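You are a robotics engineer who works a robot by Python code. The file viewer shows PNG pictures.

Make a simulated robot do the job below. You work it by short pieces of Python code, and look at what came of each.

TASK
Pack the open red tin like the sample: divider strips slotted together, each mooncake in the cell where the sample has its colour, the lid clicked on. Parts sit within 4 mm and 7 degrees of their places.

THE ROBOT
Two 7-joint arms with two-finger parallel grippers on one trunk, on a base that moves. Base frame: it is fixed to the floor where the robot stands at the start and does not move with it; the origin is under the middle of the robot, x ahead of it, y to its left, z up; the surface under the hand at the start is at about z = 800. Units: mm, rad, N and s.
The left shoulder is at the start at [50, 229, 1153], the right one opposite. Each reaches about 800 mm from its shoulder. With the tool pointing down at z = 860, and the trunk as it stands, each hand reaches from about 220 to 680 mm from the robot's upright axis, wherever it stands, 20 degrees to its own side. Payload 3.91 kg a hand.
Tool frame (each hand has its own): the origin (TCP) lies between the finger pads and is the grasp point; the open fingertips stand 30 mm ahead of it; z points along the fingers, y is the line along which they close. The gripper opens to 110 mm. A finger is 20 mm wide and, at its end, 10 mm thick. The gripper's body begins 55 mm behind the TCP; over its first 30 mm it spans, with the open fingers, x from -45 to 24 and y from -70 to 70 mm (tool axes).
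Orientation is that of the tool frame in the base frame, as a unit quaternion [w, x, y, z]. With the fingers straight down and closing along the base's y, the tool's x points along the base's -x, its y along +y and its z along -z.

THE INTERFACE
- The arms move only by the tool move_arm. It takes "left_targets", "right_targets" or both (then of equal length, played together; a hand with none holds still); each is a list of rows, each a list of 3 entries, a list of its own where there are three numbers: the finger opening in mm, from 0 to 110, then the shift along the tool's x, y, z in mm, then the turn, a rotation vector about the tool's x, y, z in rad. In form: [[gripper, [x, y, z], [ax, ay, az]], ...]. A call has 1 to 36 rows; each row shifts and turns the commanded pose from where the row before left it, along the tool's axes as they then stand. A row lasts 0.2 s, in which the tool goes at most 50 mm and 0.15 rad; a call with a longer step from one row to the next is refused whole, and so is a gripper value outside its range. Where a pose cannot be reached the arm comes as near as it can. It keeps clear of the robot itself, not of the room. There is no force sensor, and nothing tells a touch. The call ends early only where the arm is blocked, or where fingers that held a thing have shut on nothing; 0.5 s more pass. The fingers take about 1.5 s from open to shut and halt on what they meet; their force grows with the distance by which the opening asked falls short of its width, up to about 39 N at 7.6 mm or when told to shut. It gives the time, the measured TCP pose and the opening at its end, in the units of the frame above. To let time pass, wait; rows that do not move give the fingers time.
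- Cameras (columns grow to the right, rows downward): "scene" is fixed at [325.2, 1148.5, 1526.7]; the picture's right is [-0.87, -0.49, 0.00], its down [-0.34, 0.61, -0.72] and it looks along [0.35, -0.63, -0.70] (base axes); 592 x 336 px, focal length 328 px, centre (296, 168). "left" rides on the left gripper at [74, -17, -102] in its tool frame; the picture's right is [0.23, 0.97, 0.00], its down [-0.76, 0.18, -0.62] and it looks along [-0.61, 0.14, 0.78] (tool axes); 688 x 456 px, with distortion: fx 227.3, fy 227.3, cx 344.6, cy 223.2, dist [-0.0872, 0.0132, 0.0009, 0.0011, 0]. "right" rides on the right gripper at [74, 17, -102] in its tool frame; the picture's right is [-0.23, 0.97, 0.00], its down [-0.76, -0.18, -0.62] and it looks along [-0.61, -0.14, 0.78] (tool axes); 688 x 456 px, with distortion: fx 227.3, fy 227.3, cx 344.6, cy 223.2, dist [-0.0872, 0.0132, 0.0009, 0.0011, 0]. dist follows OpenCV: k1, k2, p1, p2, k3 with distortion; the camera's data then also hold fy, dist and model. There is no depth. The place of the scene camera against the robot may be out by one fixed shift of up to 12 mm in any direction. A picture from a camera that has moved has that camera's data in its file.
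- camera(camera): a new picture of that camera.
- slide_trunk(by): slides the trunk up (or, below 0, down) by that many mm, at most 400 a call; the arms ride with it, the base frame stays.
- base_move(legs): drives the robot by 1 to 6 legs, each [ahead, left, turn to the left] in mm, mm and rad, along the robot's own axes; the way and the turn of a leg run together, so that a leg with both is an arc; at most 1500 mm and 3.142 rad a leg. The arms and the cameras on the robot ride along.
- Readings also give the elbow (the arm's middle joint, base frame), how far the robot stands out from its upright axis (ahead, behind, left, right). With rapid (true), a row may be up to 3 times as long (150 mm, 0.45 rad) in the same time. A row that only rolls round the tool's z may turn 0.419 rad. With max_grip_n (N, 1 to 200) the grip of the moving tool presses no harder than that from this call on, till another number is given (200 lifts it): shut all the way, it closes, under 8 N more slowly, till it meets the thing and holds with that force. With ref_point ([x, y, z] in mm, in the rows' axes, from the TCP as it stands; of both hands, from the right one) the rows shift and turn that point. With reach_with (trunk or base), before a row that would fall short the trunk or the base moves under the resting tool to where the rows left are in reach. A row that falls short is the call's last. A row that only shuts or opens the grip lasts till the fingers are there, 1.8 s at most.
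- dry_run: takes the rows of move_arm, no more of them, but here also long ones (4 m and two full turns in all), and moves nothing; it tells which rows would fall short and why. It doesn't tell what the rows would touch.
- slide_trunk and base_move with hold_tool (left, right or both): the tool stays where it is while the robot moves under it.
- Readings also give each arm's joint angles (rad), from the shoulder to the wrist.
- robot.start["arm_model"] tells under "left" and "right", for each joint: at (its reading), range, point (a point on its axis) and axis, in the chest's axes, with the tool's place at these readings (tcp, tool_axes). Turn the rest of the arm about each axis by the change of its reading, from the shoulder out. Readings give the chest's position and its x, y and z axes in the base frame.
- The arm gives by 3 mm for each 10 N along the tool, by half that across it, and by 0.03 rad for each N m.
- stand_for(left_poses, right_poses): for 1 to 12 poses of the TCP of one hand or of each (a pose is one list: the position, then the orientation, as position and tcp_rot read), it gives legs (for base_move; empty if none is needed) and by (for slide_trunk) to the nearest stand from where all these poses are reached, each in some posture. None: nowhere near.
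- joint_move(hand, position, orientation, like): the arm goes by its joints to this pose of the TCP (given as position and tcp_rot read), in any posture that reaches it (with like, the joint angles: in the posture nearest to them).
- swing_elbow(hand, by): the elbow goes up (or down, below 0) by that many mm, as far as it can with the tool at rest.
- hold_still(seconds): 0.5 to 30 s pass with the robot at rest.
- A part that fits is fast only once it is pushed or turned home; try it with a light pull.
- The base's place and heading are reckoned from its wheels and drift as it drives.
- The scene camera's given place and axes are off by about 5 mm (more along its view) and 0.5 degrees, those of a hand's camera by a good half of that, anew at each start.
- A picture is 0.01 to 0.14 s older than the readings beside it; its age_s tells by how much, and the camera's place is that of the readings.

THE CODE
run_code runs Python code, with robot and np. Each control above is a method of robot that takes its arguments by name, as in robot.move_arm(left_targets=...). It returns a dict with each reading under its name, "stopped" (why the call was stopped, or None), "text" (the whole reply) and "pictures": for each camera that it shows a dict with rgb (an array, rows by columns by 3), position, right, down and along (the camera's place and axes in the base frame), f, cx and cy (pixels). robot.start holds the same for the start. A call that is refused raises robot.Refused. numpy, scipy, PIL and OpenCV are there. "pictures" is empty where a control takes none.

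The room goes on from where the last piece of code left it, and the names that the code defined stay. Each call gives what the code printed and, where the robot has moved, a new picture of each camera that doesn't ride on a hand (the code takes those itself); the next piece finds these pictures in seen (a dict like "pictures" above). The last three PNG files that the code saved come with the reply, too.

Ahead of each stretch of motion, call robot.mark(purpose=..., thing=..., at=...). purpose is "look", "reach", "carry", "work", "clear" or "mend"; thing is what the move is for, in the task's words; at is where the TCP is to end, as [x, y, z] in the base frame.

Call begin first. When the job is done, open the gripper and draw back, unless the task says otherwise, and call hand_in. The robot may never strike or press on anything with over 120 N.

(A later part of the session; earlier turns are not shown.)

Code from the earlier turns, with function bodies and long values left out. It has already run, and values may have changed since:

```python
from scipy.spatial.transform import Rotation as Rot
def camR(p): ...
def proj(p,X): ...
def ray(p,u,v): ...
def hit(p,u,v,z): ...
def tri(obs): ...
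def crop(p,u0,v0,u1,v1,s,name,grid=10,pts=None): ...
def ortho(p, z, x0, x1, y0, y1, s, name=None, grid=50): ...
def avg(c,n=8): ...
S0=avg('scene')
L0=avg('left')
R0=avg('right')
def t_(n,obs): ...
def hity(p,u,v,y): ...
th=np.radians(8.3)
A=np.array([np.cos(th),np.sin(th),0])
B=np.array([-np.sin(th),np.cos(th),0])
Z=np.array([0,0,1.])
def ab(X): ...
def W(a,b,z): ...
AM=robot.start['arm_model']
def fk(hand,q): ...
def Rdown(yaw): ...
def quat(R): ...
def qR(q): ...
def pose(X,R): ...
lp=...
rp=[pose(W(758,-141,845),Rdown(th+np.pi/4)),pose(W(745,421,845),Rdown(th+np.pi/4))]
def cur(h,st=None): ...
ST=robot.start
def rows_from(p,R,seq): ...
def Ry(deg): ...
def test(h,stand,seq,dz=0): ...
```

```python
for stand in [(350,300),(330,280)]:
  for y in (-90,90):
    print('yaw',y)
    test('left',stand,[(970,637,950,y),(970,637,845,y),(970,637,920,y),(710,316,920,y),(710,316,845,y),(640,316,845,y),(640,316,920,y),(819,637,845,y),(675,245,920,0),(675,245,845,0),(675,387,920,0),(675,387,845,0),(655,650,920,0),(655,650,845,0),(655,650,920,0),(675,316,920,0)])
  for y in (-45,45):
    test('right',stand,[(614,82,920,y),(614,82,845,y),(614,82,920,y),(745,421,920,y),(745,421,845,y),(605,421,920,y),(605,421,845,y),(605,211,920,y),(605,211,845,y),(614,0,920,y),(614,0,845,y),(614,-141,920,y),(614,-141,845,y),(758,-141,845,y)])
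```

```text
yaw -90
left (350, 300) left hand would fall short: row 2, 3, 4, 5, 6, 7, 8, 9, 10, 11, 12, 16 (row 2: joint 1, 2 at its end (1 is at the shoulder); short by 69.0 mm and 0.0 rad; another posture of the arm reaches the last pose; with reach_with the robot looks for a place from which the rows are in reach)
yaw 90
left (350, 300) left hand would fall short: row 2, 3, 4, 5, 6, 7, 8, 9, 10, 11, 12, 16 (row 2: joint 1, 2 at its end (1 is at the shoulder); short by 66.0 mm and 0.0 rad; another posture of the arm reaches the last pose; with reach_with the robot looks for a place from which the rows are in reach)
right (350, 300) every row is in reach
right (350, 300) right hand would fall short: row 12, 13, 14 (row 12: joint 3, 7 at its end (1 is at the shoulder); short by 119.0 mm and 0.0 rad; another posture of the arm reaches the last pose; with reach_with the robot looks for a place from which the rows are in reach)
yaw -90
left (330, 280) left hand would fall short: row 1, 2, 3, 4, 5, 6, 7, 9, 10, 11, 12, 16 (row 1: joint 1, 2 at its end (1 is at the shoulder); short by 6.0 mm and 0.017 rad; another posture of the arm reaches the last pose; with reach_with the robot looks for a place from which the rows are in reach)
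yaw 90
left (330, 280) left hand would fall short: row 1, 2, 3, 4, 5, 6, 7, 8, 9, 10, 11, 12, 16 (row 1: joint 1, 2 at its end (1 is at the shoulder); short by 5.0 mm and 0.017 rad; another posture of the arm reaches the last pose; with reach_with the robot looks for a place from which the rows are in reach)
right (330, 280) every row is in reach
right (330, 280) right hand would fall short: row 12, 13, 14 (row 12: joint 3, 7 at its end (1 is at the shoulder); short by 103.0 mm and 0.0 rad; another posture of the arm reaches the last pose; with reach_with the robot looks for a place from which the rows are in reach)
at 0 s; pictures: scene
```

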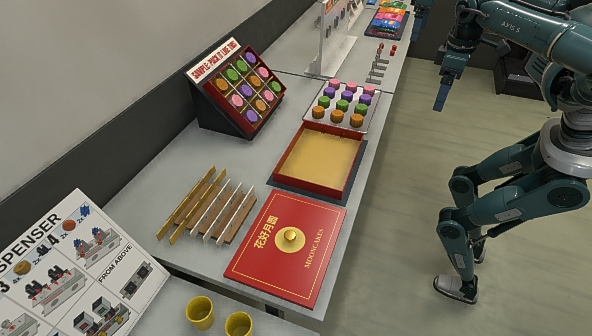

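```python
from scipy.optimize import least_squares
np.set_printoptions(precision=2,suppress=True,linewidth=150)
def ik(h,X,R,q0,chest,ez=None):
    lo,hi=np.array(AM[h]['range']).T
    def f(q):
        p,Rq,pts=fk(h,q)
        r=[p+chest-X,200*Rot.from_matrix(Rq@R.T).as_rotvec(),0.3*(q-q0)]
        if ez is not None: r.append([0.05*(pts[3][2]-ez)])
        return np.concatenate(r)
    s=least_squares(f,np.clip(q0,lo+.01,hi-.01),bounds=(lo,hi))
    return s.x,np.linalg.norm(s.fun[:6]),fk(h,s.x)[2][3]
chest=W(350,300,1153)
for q0 in ([1.4,0.5,-1.3,1.2,-1.5,1.7,0],[1.4,0.5,-1.3,1.2,1.6,-1.7,0],[1.4,0.5,1.3,1.2,1.6,-1.7,0],[1.4,0.5,1.3,1.2,-1.6,1.7,0]):
    print(q0)
    for a,b,z,y in [(700,450,1000,0),(970,637,845,0),(710,316,845,0),(675,245,845,0),(655,650,845,0),(655,650,920,0)]:
        print((a,b,z,y),*ik('left',W(a,b,z),Ry(y),np.array(q0),chest,ez=0))
print(ik('left',W(700,450,1000),Ry(30),np.array(q0),chest,ez=0))
```

```text
[1.4, 0.5, -1.3, 1.2, -1.5, 1.7, 0]
(700, 450, 1000, 0) [ 1.55  1.02 -1.4   2.33 -1.47  1.69 -1.68] 0.0012637872058881834 [230.2  482.03  -0.09]
(970, 637, 845, 0) [ 1.62  0.75 -2.17  0.93 -1.18  1.14 -2.91] 0.0038152479811530866 [288.02 428.61  -0.8 ]
(710, 316, 845, 0) [ 1.6   0.44 -2.    2.   -1.73  1.18 -1.41] 0.0009918933833533102 [338.55 344.06  -0.15]
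(675, 245, 845, 0) [ 1.6   0.18 -1.99  1.91 -1.69  1.17 -1.25] 0.0008481801806250493 [358.22 267.69  -0.16]
(655, 650, 845, 0) [ 1.37  1.73 -1.87  2.31 -1.9   1.19 -2.36] 0.0025125706245632696 [ 17.63 537.95   0.5 ]
(655, 650, 920, 0) [ 1.52  1.83 -1.71  2.39 -1.7   1.43 -2.43] 0.0022456619747872873 [ -9.36 533.92   0.26]
[1.4, 0.5, -1.3, 1.2, 1.6, -1.7, 0]
(700, 450, 1000, 0) [ 1.55  1.02 -1.4   2.33  1.67 -1.69  1.46] 0.0011965606790244499 [230.21 482.03  -0.06]
(970, 637, 845, 0) [ 1.62  0.75 -2.17  0.93  1.96 -1.14  0.23] 0.0012034092978501843 [288.12 428.49  -0.6 ]
(710, 316, 845, 0) [ 1.6   0.44 -2.    2.    1.41 -1.18  1.73] 0.0017375046153062285 [338.54 344.08  -0.23]
(675, 245, 845, 0) [ 1.6   0.18 -1.99  1.91  1.45 -1.18  1.89] 0.0017923326302072184 [358.22 267.7   -0.22]
(655, 650, 845, 0) [ 1.37  1.73 -1.87  2.31  1.24 -1.19  0.78] 0.0015965496968802775 [ 17.57 537.94   0.35]
(655, 650, 920, 0) [ 1.52  1.83 -1.71  2.39  1.44 -1.43  0.72] 0.0012468152535450943 [ -9.36 533.92   0.21]
[1.4, 0.5, 1.3, 1.2, 1.6, -1.7, 0]
(700, 450, 1000, 0) [ 1.55  1.02 -1.4   2.33  1.67 -1.69  1.46] 0.0015619360507766727 [230.29 481.97  -0.7 ]
(970, 637, 845, 0) [ 1.61  0.75 -2.16  0.93  1.95 -1.15  0.23] 0.0033684862693902566 [287.65 429.05  -1.73]
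(710, 316, 845, 0) [ 1.6   0.44 -2.    2.    1.41 -1.18  1.73] 0.002236576882678411 [338.48 344.23  -0.61]
(675, 245, 845, 0) [ 1.6   0.18 -1.99  1.91  1.45 -1.18  1.89] 0.0022332419082835937 [358.2  267.84  -0.53]
(655, 650, 845, 0) [-1.15  1.32  0.73  2.31  1.2  -1.33  0.72] 0.0914426881554157 [ -1.31 532.87 -39.1 ]
(655, 650, 920, 0) [-1.15  1.27  1.04  2.39  1.39 -1.57  0.69] 0.07851887474476159 [-14.77 530.18 -39.93]
[1.4, 0.5, 1.3, 1.2, -1.6, 1.7, 0]
(700, 450, 1000, 0) [ 2.58 -0.4   2.57  2.29  1.08  1.03  2.07] 80.25166284475878 [218.9  117.94 235.87]
(970, 637, 845, 0) [ 1.36  0.27  2.57  0.03  0.5   1.46 -3.  ] 71.6125347175889 [336.37 321.51 -77.01]
(710, 316, 845, 0) [ 0.   -0.4  -0.32  2.05  2.69  2.01 -2.91] 31.357037563990993 [  69.31  102.03 -282.85]
(675, 245, 845, 0) [ 1.6   0.18 -1.99  1.91 -1.69  1.18 -1.25] 0.0014084390241276474 [358.21 267.83  -0.48]
(655, 650, 845, 0) [ 1.6  -0.38  2.08  2.31  1.9   1.19  1.3 ] 0.0028684575299447344 [344.44 129.99   0.07]
(655, 650, 920, 0) [ 1.83 -0.4   1.97  2.39  1.62  1.2   1.34] 0.7106066762579647 [334.56 124.83  68.37]
(array([ 1.55,  1.02, -1.4 ,  2.33, -1.47,  1.69, -1.16]), np.float64(0.001473673358229705), array([230.26, 481.99,  -0.74]))
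at 0 s; pictures: none, as the robot has not moved
```

```python
d=W(345,285,0)
robot.mark(purpose='reach',thing='gold divider strip',at=[float(v) for v in np.array(ST['left_position'])+d])
ST=robot.base_move(legs=[[float(d[0]),float(d[1]),0.0]])
print(ST['text'])
L1=avg('left',4); R1=avg('right',4)
def full(p,name,pts=None): crop(p,0,0,688,330,2,name,grid=50,pts=pts)
full(L1,'a.png'); full(R1,'b.png')
```

```text
time: 3.7
left_position: [642.1, 665.9, 1109.6]
left_tcp_rot: [0.0, 0.0, 1.0, 0.0]
left_width: 109.8
left_joint angles: [-0.157, 2.028, 0.443, 2.098, 2.091, -1.559, 0.663]
left_elbow: [392.1, 836.6, 1293.4]
right_position: [796.4, 314.1, 1120.2]
right_tcp_rot: [0.001, -0.001, 1.0, 0.001]
right_width: 110.1
right_joint angles: [1.751, 0.185, -1.312, 1.278, -1.48, 1.897, -2.011]
right_elbow: [655.6, 64.9, 1211.6]
trunk travel left (down, up): [-373.0, 130.0]
robot x, y, heading: [304.8, 328.9, -0.001]
stands out: [537.0, 295.0, 577.0, 335.0]
chest position: [304.7, 333.6, 1153.7]
chest axes: [[1.0, 0.0013, -0.0002], [-0.0013, 1.0, 0.0], [0.0002, 0.0, 1.0]]
at 4 s; pictures: scene, a.png, b.png
```

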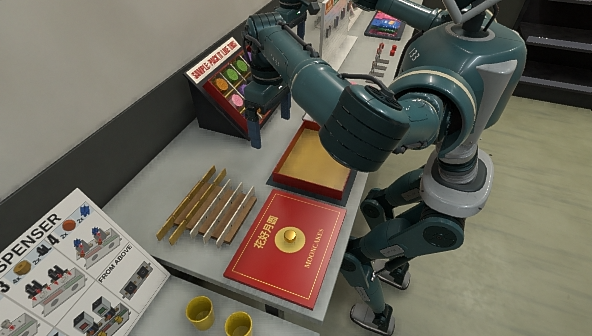

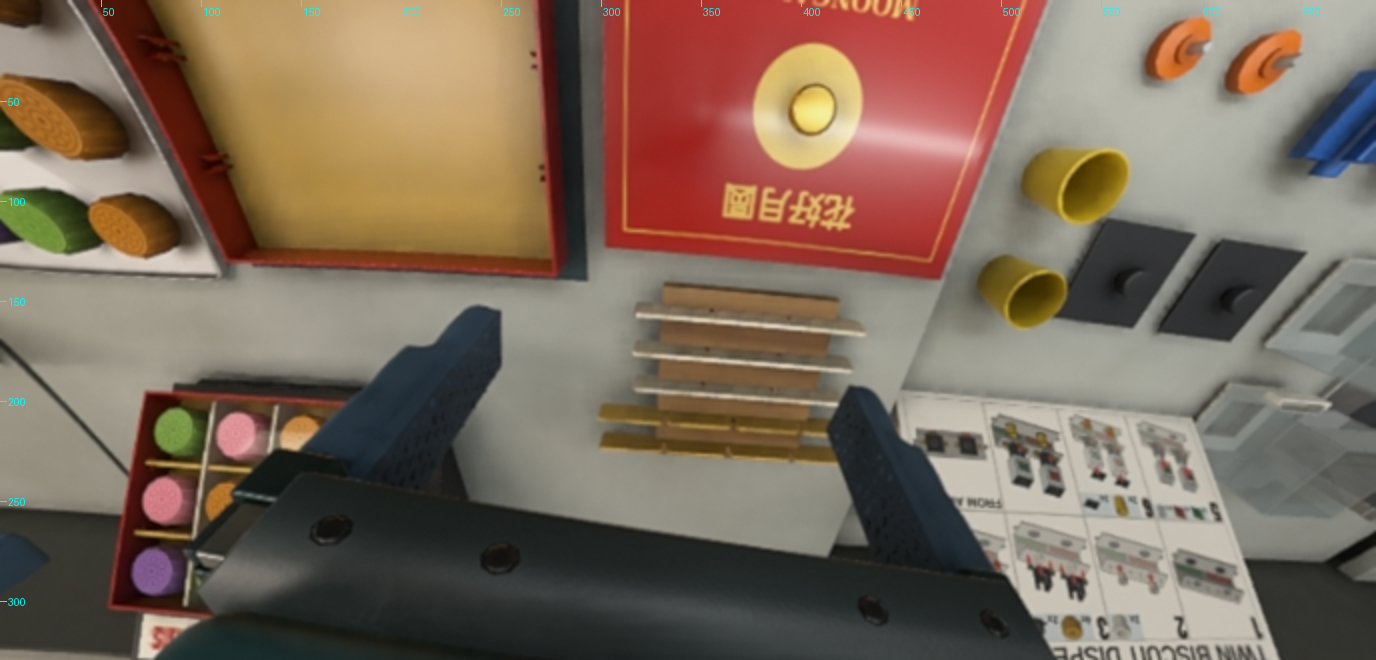

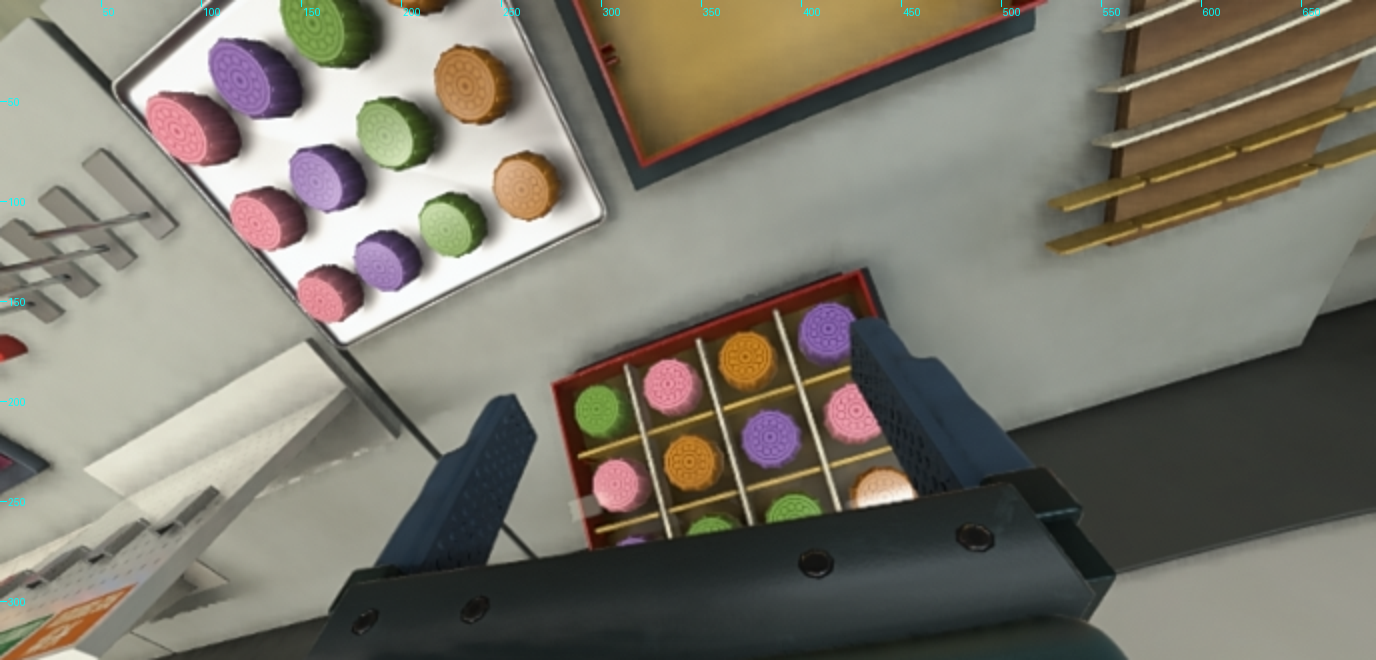

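```python
def path(h,wps,start=None,acc=16):
    """wps: list of (X,R,grip,speed mm/row,blend mm)"""
    p0,R0_=start or cur(h); g0=GR[h]
    V=[np.r_[p0,0,0,0,g0]]; sp=[]; bl=[0]
    for X,R,g,v,b in wps:
        V.append(np.r_[X,Rot.from_matrix(R@R0_.T).as_rotvec(),g]); sp.append(v); bl.append(b)
    pts=[V[0]]; vs=[sp[0]]; n=len(V)
    L=[max(np.linalg.norm(V[i+1][:3]-V[i][:3]),1e-6) for i in range(n-1)]
    for i in range(1,n):
        if i<n-1 and bl[i]>0:
            e=V[i]+(V[i-1]-V[i])*min(bl[i]/L[i-1],.5); s=V[i]+(V[i+1]-V[i])*min(bl[i]/L[i],.5)
        else: e=s=V[i]
        a=pts[-1]
        for t in np.linspace(0,1,80)[1:]: pts.append(a+(e-a)*t); vs.append(sp[i-1])
        if s is not e:
            for t in np.linspace(0,1,40)[1:]: pts.append((1-t)**2*e+2*t*(1-t)*V[i]+t*t*s); vs.append(sp[i-1]*(1-t)+sp[i]*t)
    pts=np.array(pts); d=np.diff(pts,axis=0)
    ds=np.maximum(np.maximum(np.linalg.norm(d[:,:3],axis=1),np.linalg.norm(d[:,3:6],axis=1)*335),1e-5)
    v=np.minimum(np.array(vs,float),47); v[0]=v[-1]=0.5
    for i in range(len(ds)): v[i+1]=min(v[i+1],np.sqrt(v[i]**2+2*acc*ds[i]))
    for i in range(len(ds))[::-1]: v[i]=min(v[i],np.sqrt(v[i+1]**2+2*acc*ds[i]))
    T=np.r_[0,np.cumsum(2*ds/(v[1:]+v[:-1]))]; N=max(1,int(np.ceil(T[-1])))
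    out=[]
    for t in np.linspace(0,T[-1],N+1)[1:]:
        w=np.array([np.interp(t,T,pts[:,k]) for k in range(7)])
        out.append((w[:3],Rot.from_rotvec(w[3:6]).as_matrix()@R0_,float(np.clip(w[6],0,110))))
    return rows_from(p0,R0_,out)
GR={'left':110,'right':110}
def rep(h,X=None,R=None):
    p,Rm=cur(h); s=f"{h} ab {ab(p)} w {ST[h+'_width']} q {np.array(ST[h+'_joint angles'])} stop {ST['stopped']} t {ST['time']} chest {ST['chest position']}"
    if X is not None: s+=f"\n   err {ab(p-X)} rot(deg) {ab(np.degrees(Rot.from_matrix(Rm@R.T).as_rotvec()))}"
    print(s)
def go(h,wps,grip=None,start=None,**kw):
    global ST
    rows=path(h,wps,start)
    if grip is not None:
        for r in rows: r[0]=float(grip)
    ST=robot.move_arm(**{h+'_targets':rows},**kw); GR[h]=rows[-1][0]
    rep(h,wps[-1][0],wps[-1][1]); return ST
def mark(p,t,X): robot.mark(purpose=p,thing=t,at=[float(v) for v in X])
def snap(h,n=4):
    p=avg(h,n); p['tcp']=cur(h); p['h']=h; return p
for p,h in ((L1,'left'),(R1,'right')): p['tcp']=cur(h); p['h']=h
for p,h in ((L0,'left'),(R0,'right')): p['tcp']=cur(h,robot.start); p['h']=h
X=W(660,20,980); wp=[(X,Ry(0),58,45,0)]
print(robot.dry_run(right_targets=path('right',wp))['text'])
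mark('reach','mooncake',X)
go('right',wp)
print(ST['pictures'].keys())
R2=snap('right'); full(R2,'b.png')
X=W(925,640,980)
q,e,_=ik('left',X,Ry(-90),np.array([1.6,.7,-1.8,1.2,1.8,-1.4,-1.3]),np.array(ST['chest position']),ez=0); print(q,e)
mark('reach','gold divider strip',X)
ST=robot.joint_move(hand='left',position=[float(v) for v in X],orientation=quat(Ry(-90)),like=[float(v) for v in q])
rep('left',X,Ry(-90))
L2=snap('left'); full(L2,'a.png')
```

```text
every row is in reach
right ab [659.13  20.26 981.3 ] w 59.1 q [ 1.59  1.06 -1.52  2.27 -1.53  1.62 -2.08] stop None t 6.1 chest [303.9, 332.4, 1152.6]
   err [-0.87  0.26  1.3 ] rot(deg) [-0.24 -0.1  -0.15]
dict_keys([])
[ 1.56  1.04 -1.5   1.29  1.55 -1.63 -1.18] 0.0003131399141466835
left ab [925.85 639.75 979.6 ] w 109.8 q [ 1.54  1.04 -1.45  1.28  1.53 -1.66 -1.19] stop None t 9.8 chest [306.2, 332.6, 1149.7]
   err [ 0.85 -0.25 -0.4 ] rot(deg) [ 0.    0.   -0.11]
at 10 s; pictures: scene, b.png, a.png
```

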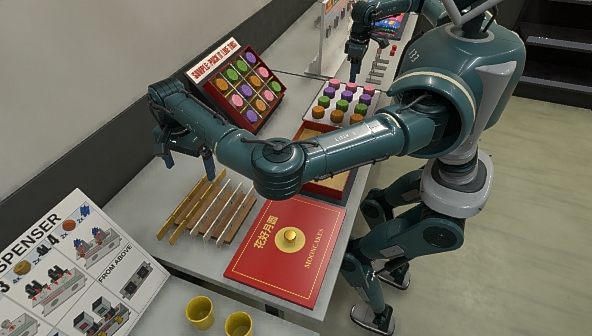

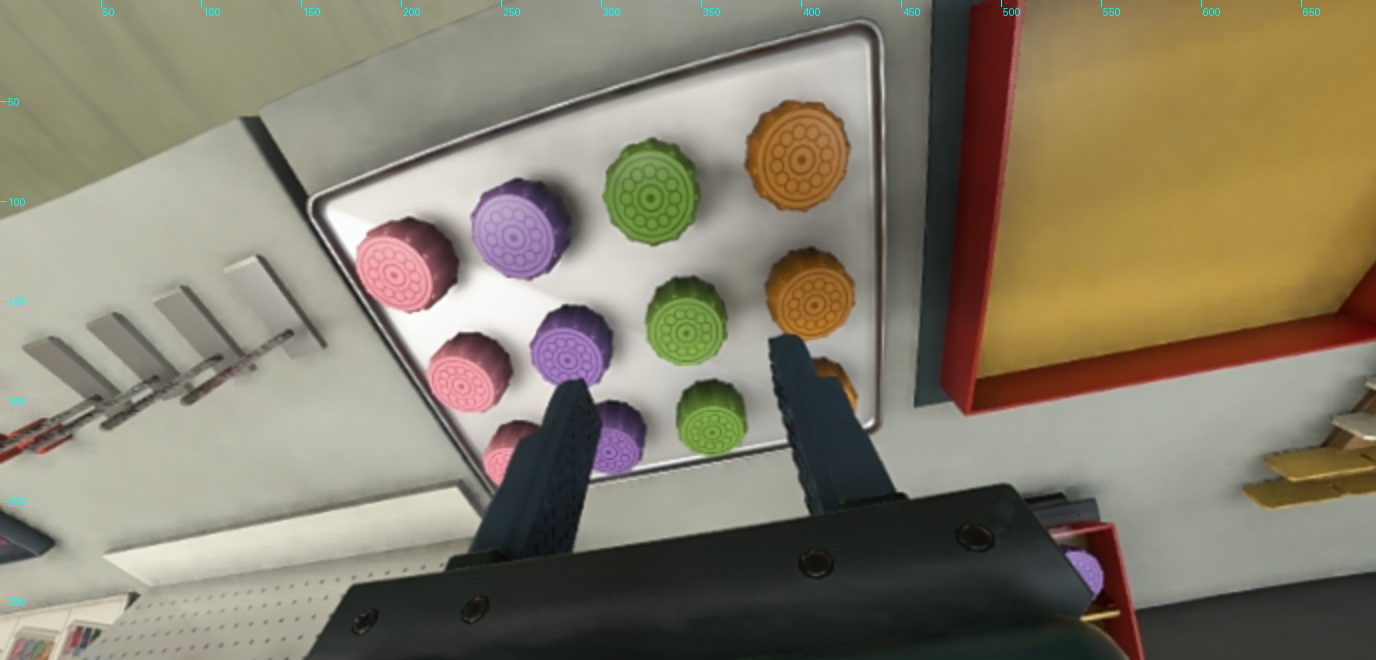

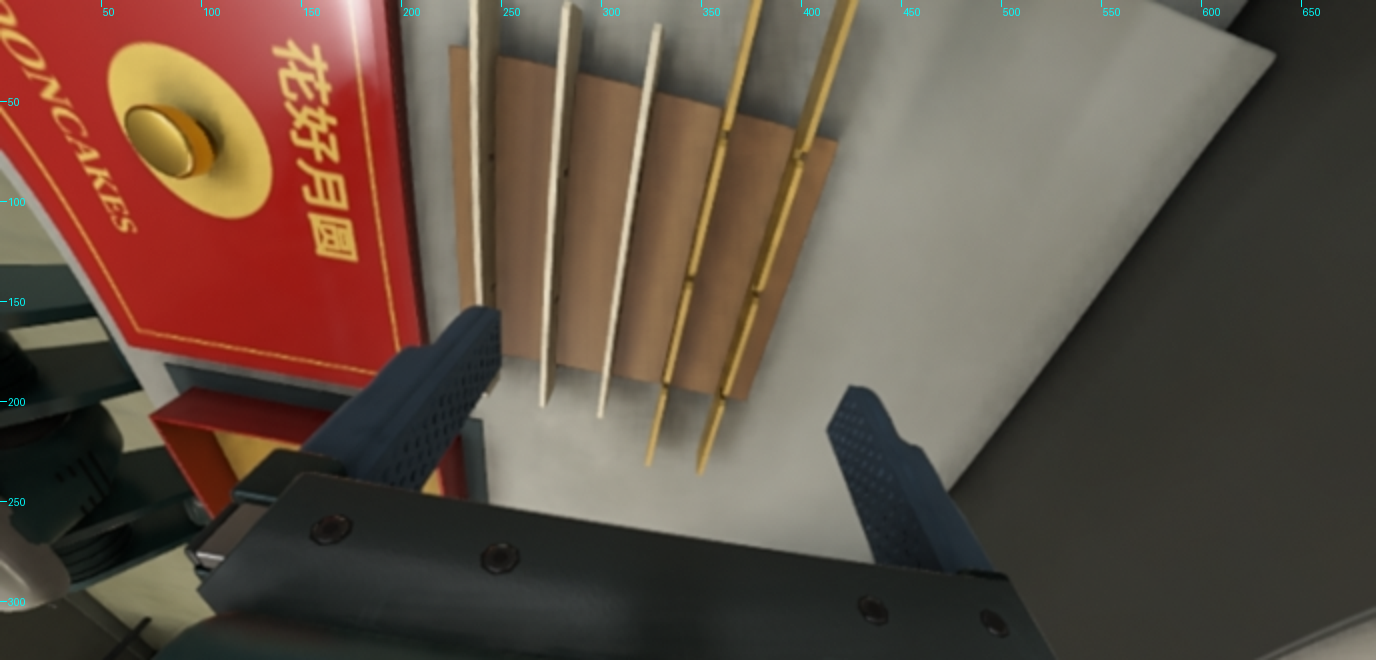

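```python
np.set_printoptions(precision=3,suppress=True,linewidth=150)
for p in (L0,L1,L2,R0,R1,R2):
    t,R=p['tcp']; print(p['h'],R.T@(p['position']-t),(camR(p)@R).ravel())
np.set_printoptions(precision=2,suppress=True,linewidth=150)
crop(L2,210,0,440,250,5,'a.png')
crop(L1,285,130,445,245,8,'b.png')
crop(R1,500,0,688,140,7,'c.png')
```

```text
left [  72.065  -17.544 -104.4  ] [ 0.228  0.974  0.    -0.761  0.178 -0.624 -0.608  0.142  0.781]
left [  73.3  -18.3 -101.1] [ 0.23   0.973 -0.    -0.761  0.179 -0.624 -0.607  0.143  0.782]
left [  72.099  -16.6   -103.5  ] [ 0.229  0.973  0.004 -0.764  0.182 -0.62  -0.604  0.139  0.785]
right [  72.896   17.904 -102.11 ] [-0.225  0.974  0.004 -0.764 -0.174 -0.622 -0.605 -0.143  0.783]
right [  73.758   17.755 -103.713] [-0.229  0.974  0.003 -0.763 -0.177 -0.622 -0.605 -0.144  0.783]
right [  74.957   17.403 -102.601] [-0.227  0.974 -0.    -0.762 -0.177 -0.623 -0.607 -0.141  0.782]
at 10 s; pictures: a.png, b.png, c.png
```

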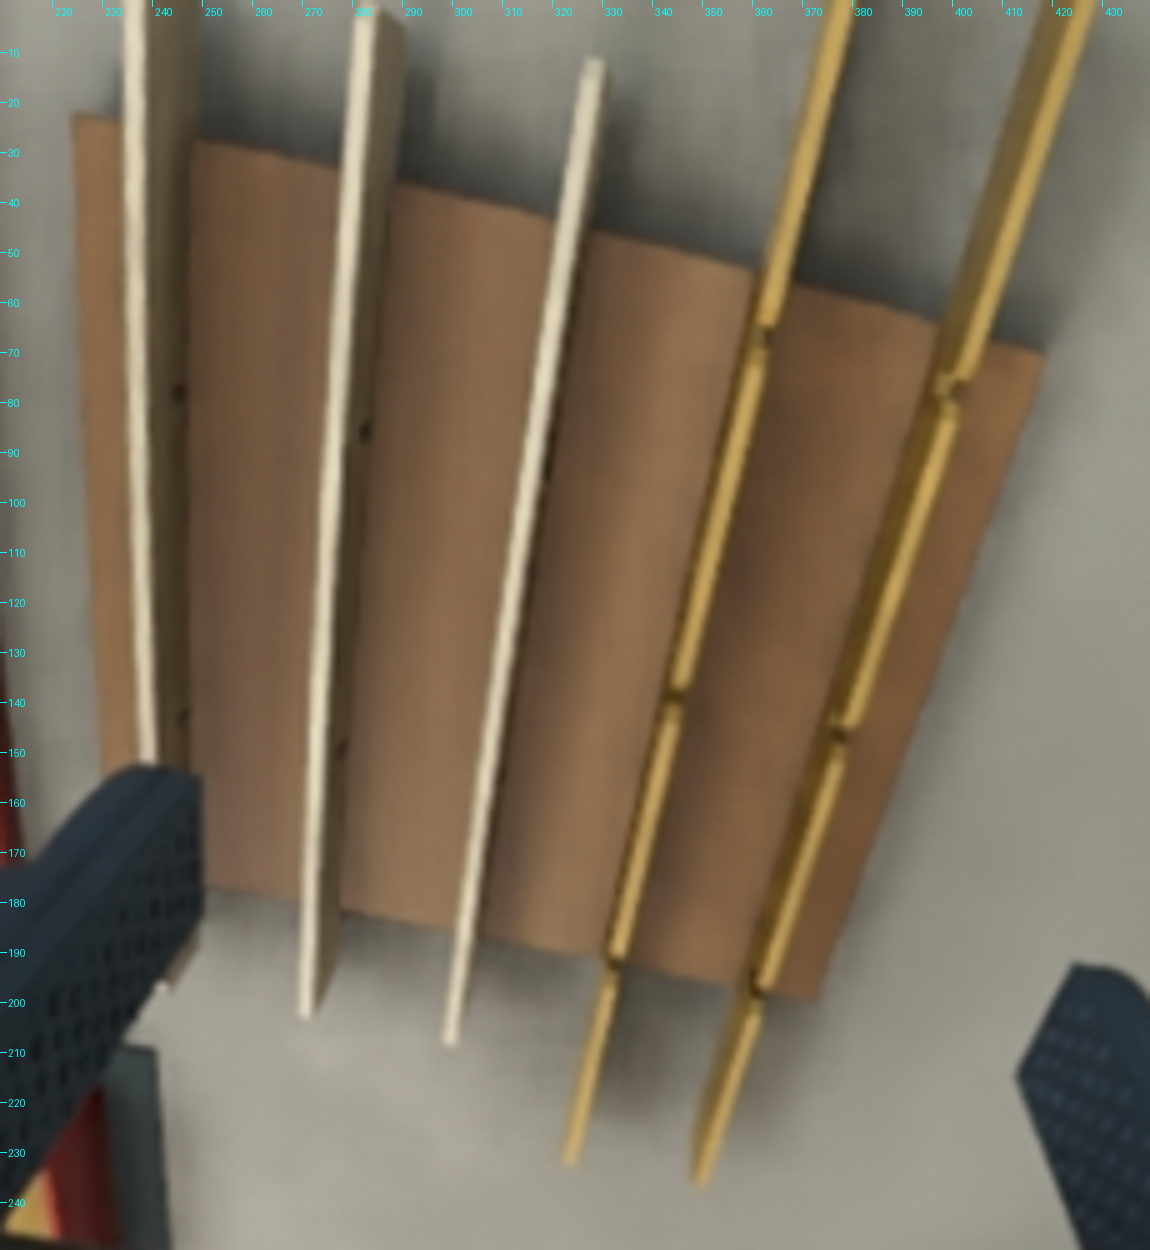

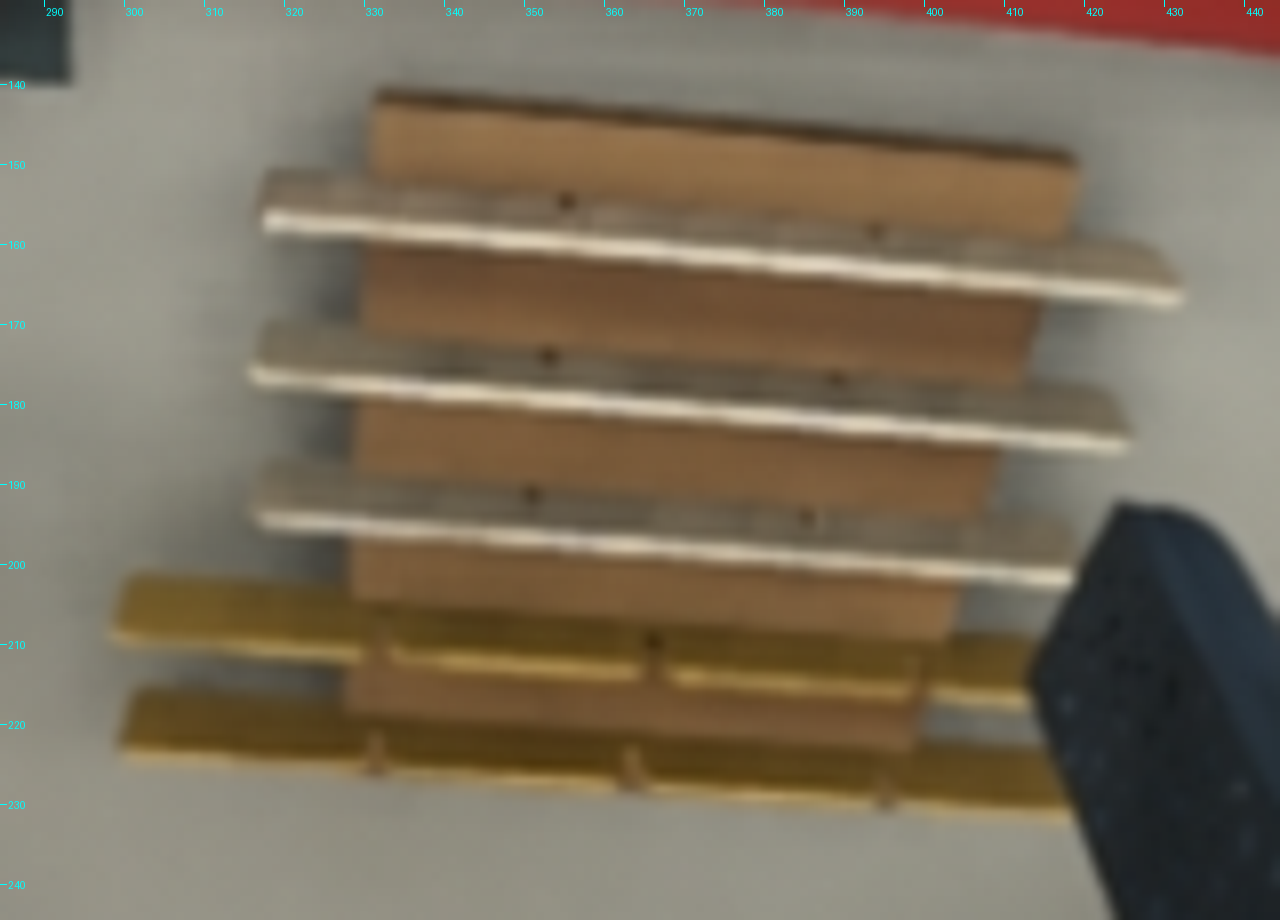

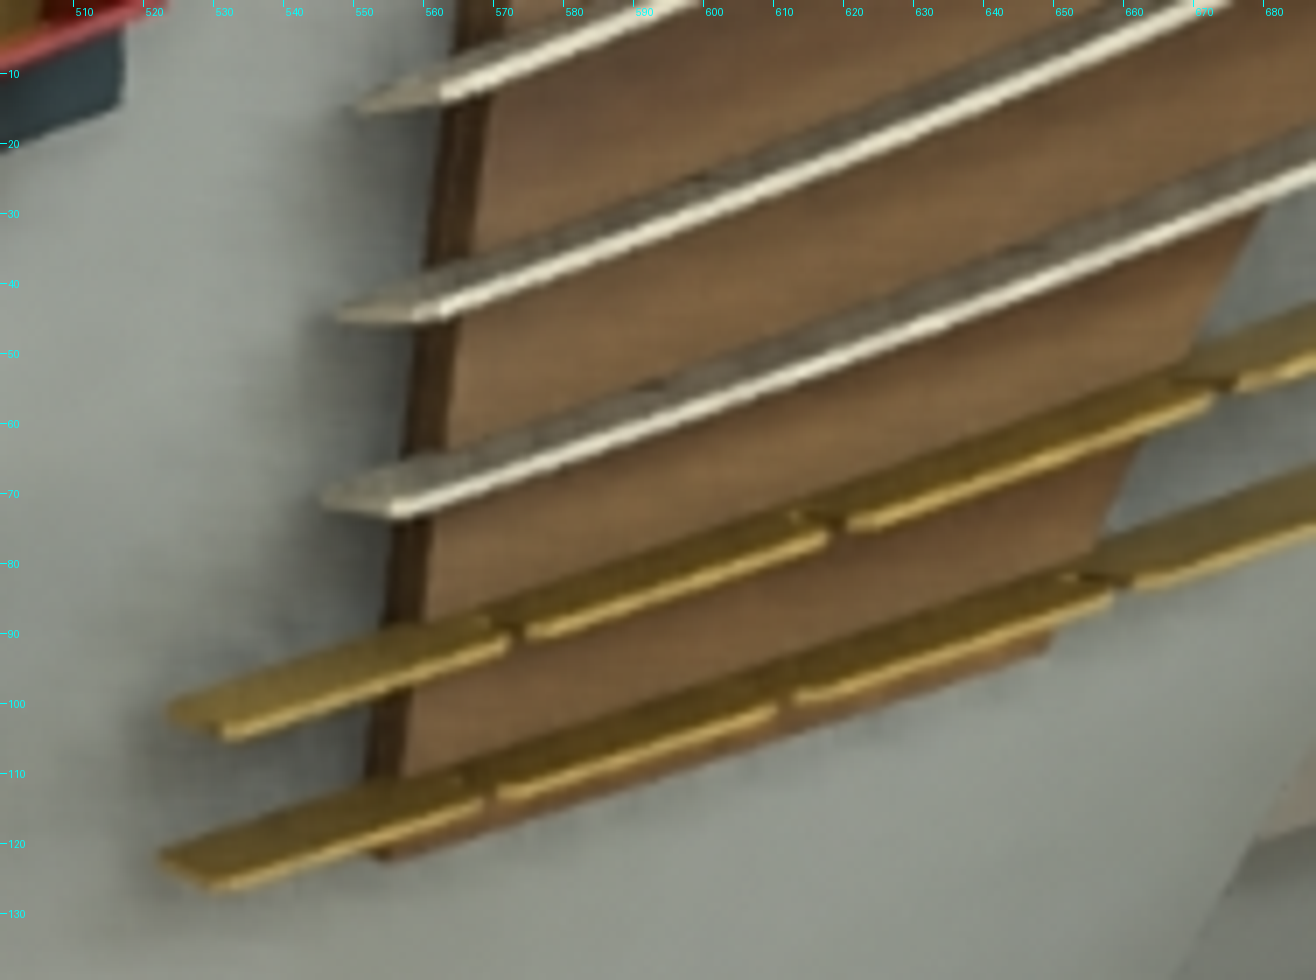

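```python
def cv_(u0,v0,s,d): return {k:(u0+x/s-.5,v0+y/s-.5) for k,(x,y) in d.items()}
L2['pts']=cv_(210,0,5,dict(g2a=(765,335),g2b=(677,697),g2c=(615,963),g2e=(570,1165),g1a=(960,389),g1b=(845,738),g1c=(762,995),g1e=(700,1187),w1l=(596,60),w1e=(449,1045),w2e=(305,1018),rackNL=(73,115)))
L1['pts']=cv_(285,130,8,dict(g2e=(110,636),g2c=(377,657),g2b=(653,676),g2a=(921,693),g1e=(120,753),g1c=(375,769),g1b=(635,786),g1a=(886,803),w1e=(257,517),w2e=(249,374),w2l=(1131,445),w3e=(264,220),w3l=(1184,297),rackNL=(1080,166)))
R1['pts']=cv_(500,0,7,dict(g2e=(224,735),g2c=(518,637),g2b=(838,530),g2a=(1226,391),g1e=(220,885),g1c=(490,799),g1b=(786,705),g1a=(1123,591),w1e=(392,510),w2e=(440,310),w3e=(442,94)))
for k in L1['pts']:
    o=[(p,*p['pts'][k]) for p in (L1,L2,R1) if k in p['pts']]
    if len(o)>1:
        X,e=tri(o); print(k,ab(X),e, ab(tri(o[:2])[0]))
for k,(u,v) in L2['pts'].items(): print(k,ab(hit(L2,u,v,828)))
crop(L2,150,130,510,300,4,'a.png',pts=[[L2['tcp'][0]+L2['tcp'][1]@np.array(x) for x in [(10,s*55,-20),(10,s*55,30),(-10,s*55,30),(-10,s*55,-20)]] for s in (1,-1)])
crop(R2,210,140,470,300,5,'b.png',pts=[[R2['tcp'][0]+R2['tcp'][1]@np.array(x) for x in [(10,s*29.5,-20),(10,s*29.5,30),(-10,s*29.5,30),(-10,s*29.5,-20)]] for s in (1,-1)])
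crop(L1,30,0,310,150,5,'c.png')
```

```text
g2e [930.61 488.84 828.67] [array([ 0.9, -0.2]), array([1.5, 1.9]), array([-0.4, -1.6])] [929.43 488.47 827.65]
g2c [930.73 558.34 827.97] [array([ 1.2, -0.6]), array([2. , 2.8]), array([-0.2, -1.5])] [929.62 558.25 827.41]
g2b [930.81 629.71 827.58] [array([ 0.9, -0.6]), array([2.5, 3. ]), array([ 0.6, -1.7])] [929.08 630.07 828.98]
g2a [931.08 701.92 826.43] [array([ 1.1, -0.5]), array([2.8, 4.1]), array([ 1.5, -2. ])] [929.13 701.89 828.75]
g1e [969.08 490.09 829.06] [array([ 0.8, -0.1]), array([0.9, 1.5]), array([-0.6, -1. ])] [968.93 489.11 827.16]
g1c [969.68 558.67 827.36] [array([ 0.7, -0.2]), array([1.4, 1.8]), array([-0.3, -1.2])] [968.81 558.54 826.69]
g1b [969.87 629.95 826.75] [array([ 0.6, -0.3]), array([1.9, 2.2]), array([ 0.1, -1.4])] [968.4  630.1  827.15]
g1a [970.52 702.15 825.19] [array([ 1.2, -0.5]), array([1.9, 3.9]), array([ 0.3, -1.1])] [969.31 702.11 825.82]
w1e [891.6  524.96 828.8 ] [array([ 0.3, -0.3]), array([2.3, 1.6]), array([ 0.6, -2.3])] [889.49 525.98 830.38]
w2e [852.56 525.6  832.15] [array([1.8, 0.4]), array([2. , 2.6]), array([-0.7, -2.8])] [850.77 524.41 829.66]
w3e [817.69 524.99 827.19] [array([0.2, 0.7]), array([-0.4, -0.8])] [817.69 524.99 827.19]
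rackNL [791.83 710.34 811.74] [array([ 2. , -0.5]), array([1.9, 4.2])] [791.83 710.34 811.74]
g2a [927.42 704.73 828.  ]
g2b [927.22 632.51 828.  ]
g2c [927.33 561.9  828.  ]
g2e [927.83 491.34 828.  ]
g1a [966.84 705.01 828.  ]
g1b [966.66 632.27 828.  ]
g1c [966.98 561.26 828.  ]
g1e [967.34 491.79 828.  ]
w1l [887.71 739.11 828.  ]
w1e [888.11 526.28 828.  ]
w2e [848.81 526.26 828.  ]
rackNL [797.25 713.34 828.  ]
at 10 s; pictures: a.png, b.png, c.png
```

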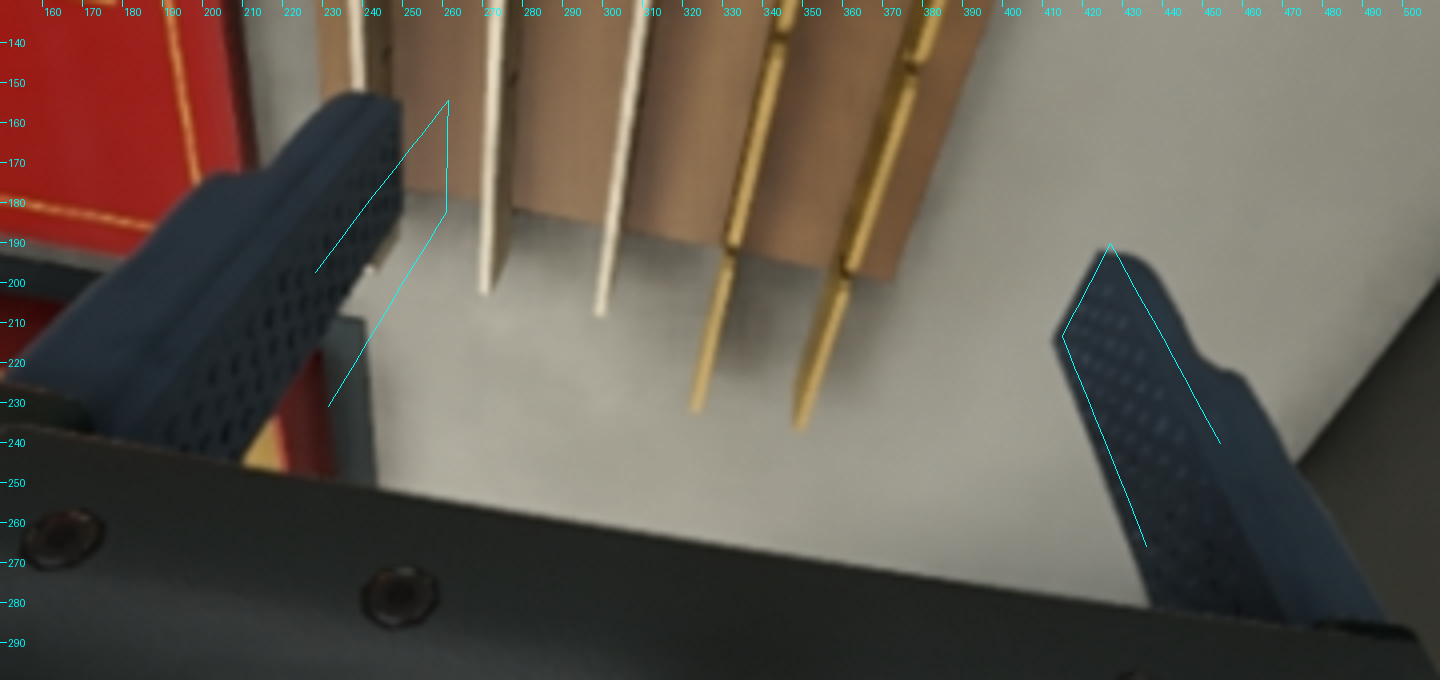

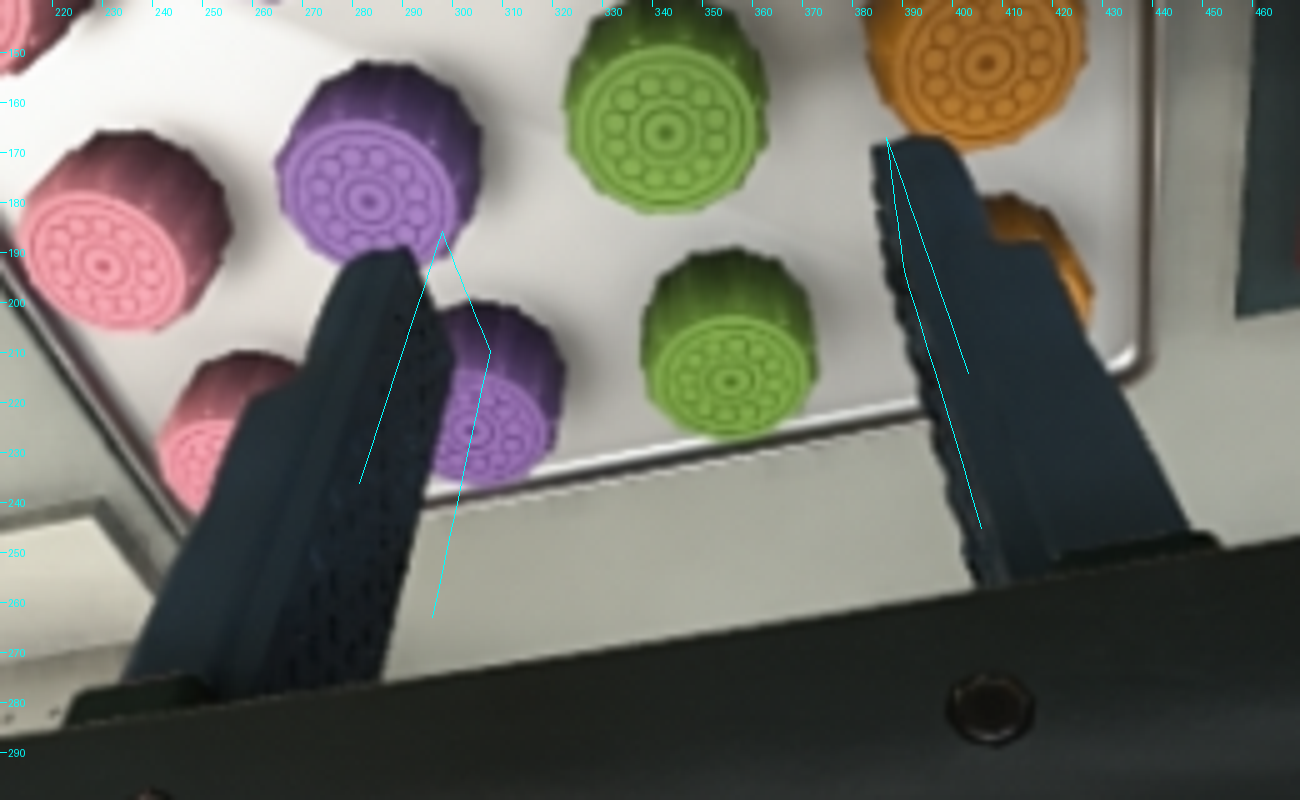

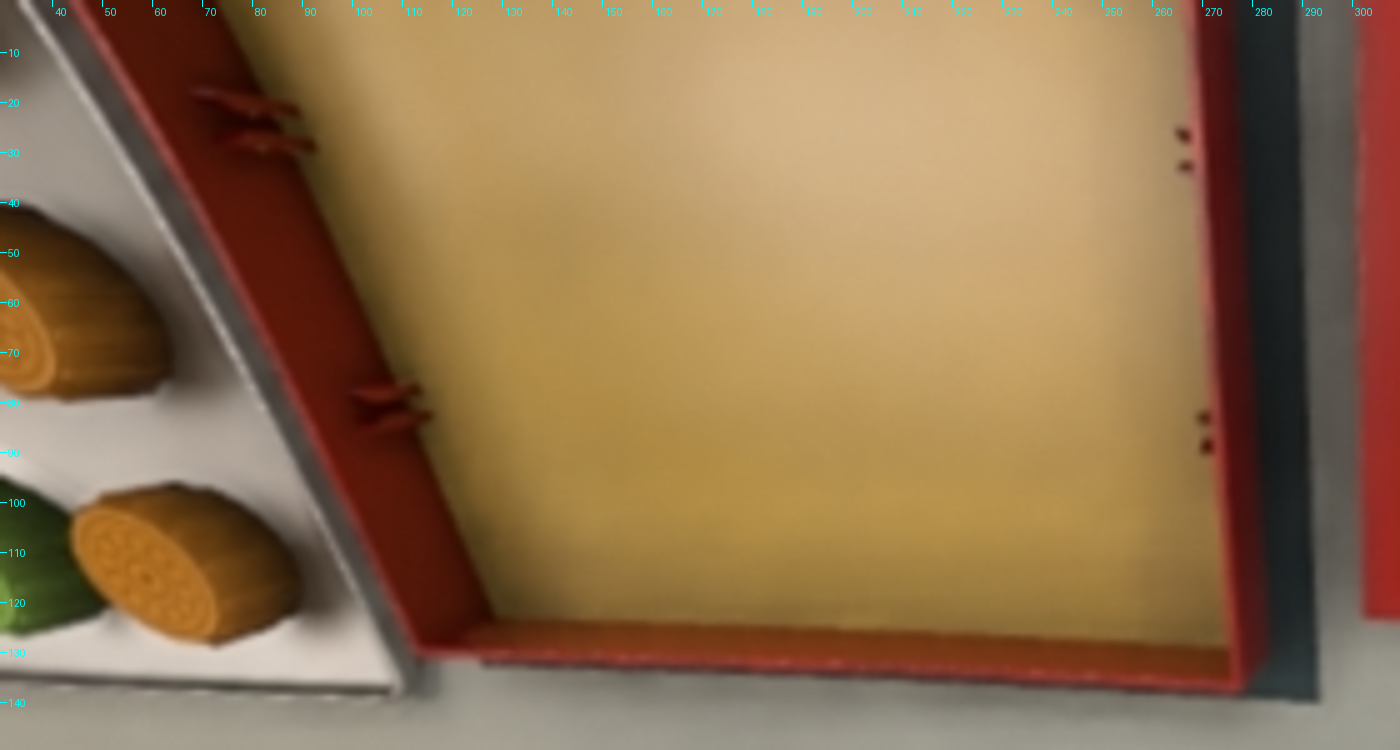

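```python
L2['cmd']=(W(925,640,980),Ry(-90)); R2['cmd']=(W(660,20,980),Ry(0))
X=W(930.5,631,882)
mark('reach','gold divider strip',W(930.5,631,845))
go('left',[(X,Ry(-90),22,22,0)],grip=22,start=L2['cmd'])
L3=snap('left'); L3['cmd']=(X,Ry(-90)); full(L3,'a.png')
t,R=L3['cmd']; print(R.T@(L3['position']-t))
crop(L3,250,60,440,280,6,'b.png')
```

```text
left ab [929.76 631.9  880.7 ] w 22.4 q [ 1.34  0.99 -1.47  1.23  1.49 -1.45 -1.19] stop None t 11.4 chest [306.1, 332.6, 1149.7]
   err [-0.74  0.9  -1.3 ] rot(deg) [-0.07  0.09  0.05]
[  75.7   -16.11 -101.8 ]
at 11 s; pictures: scene, a.png, b.png
```

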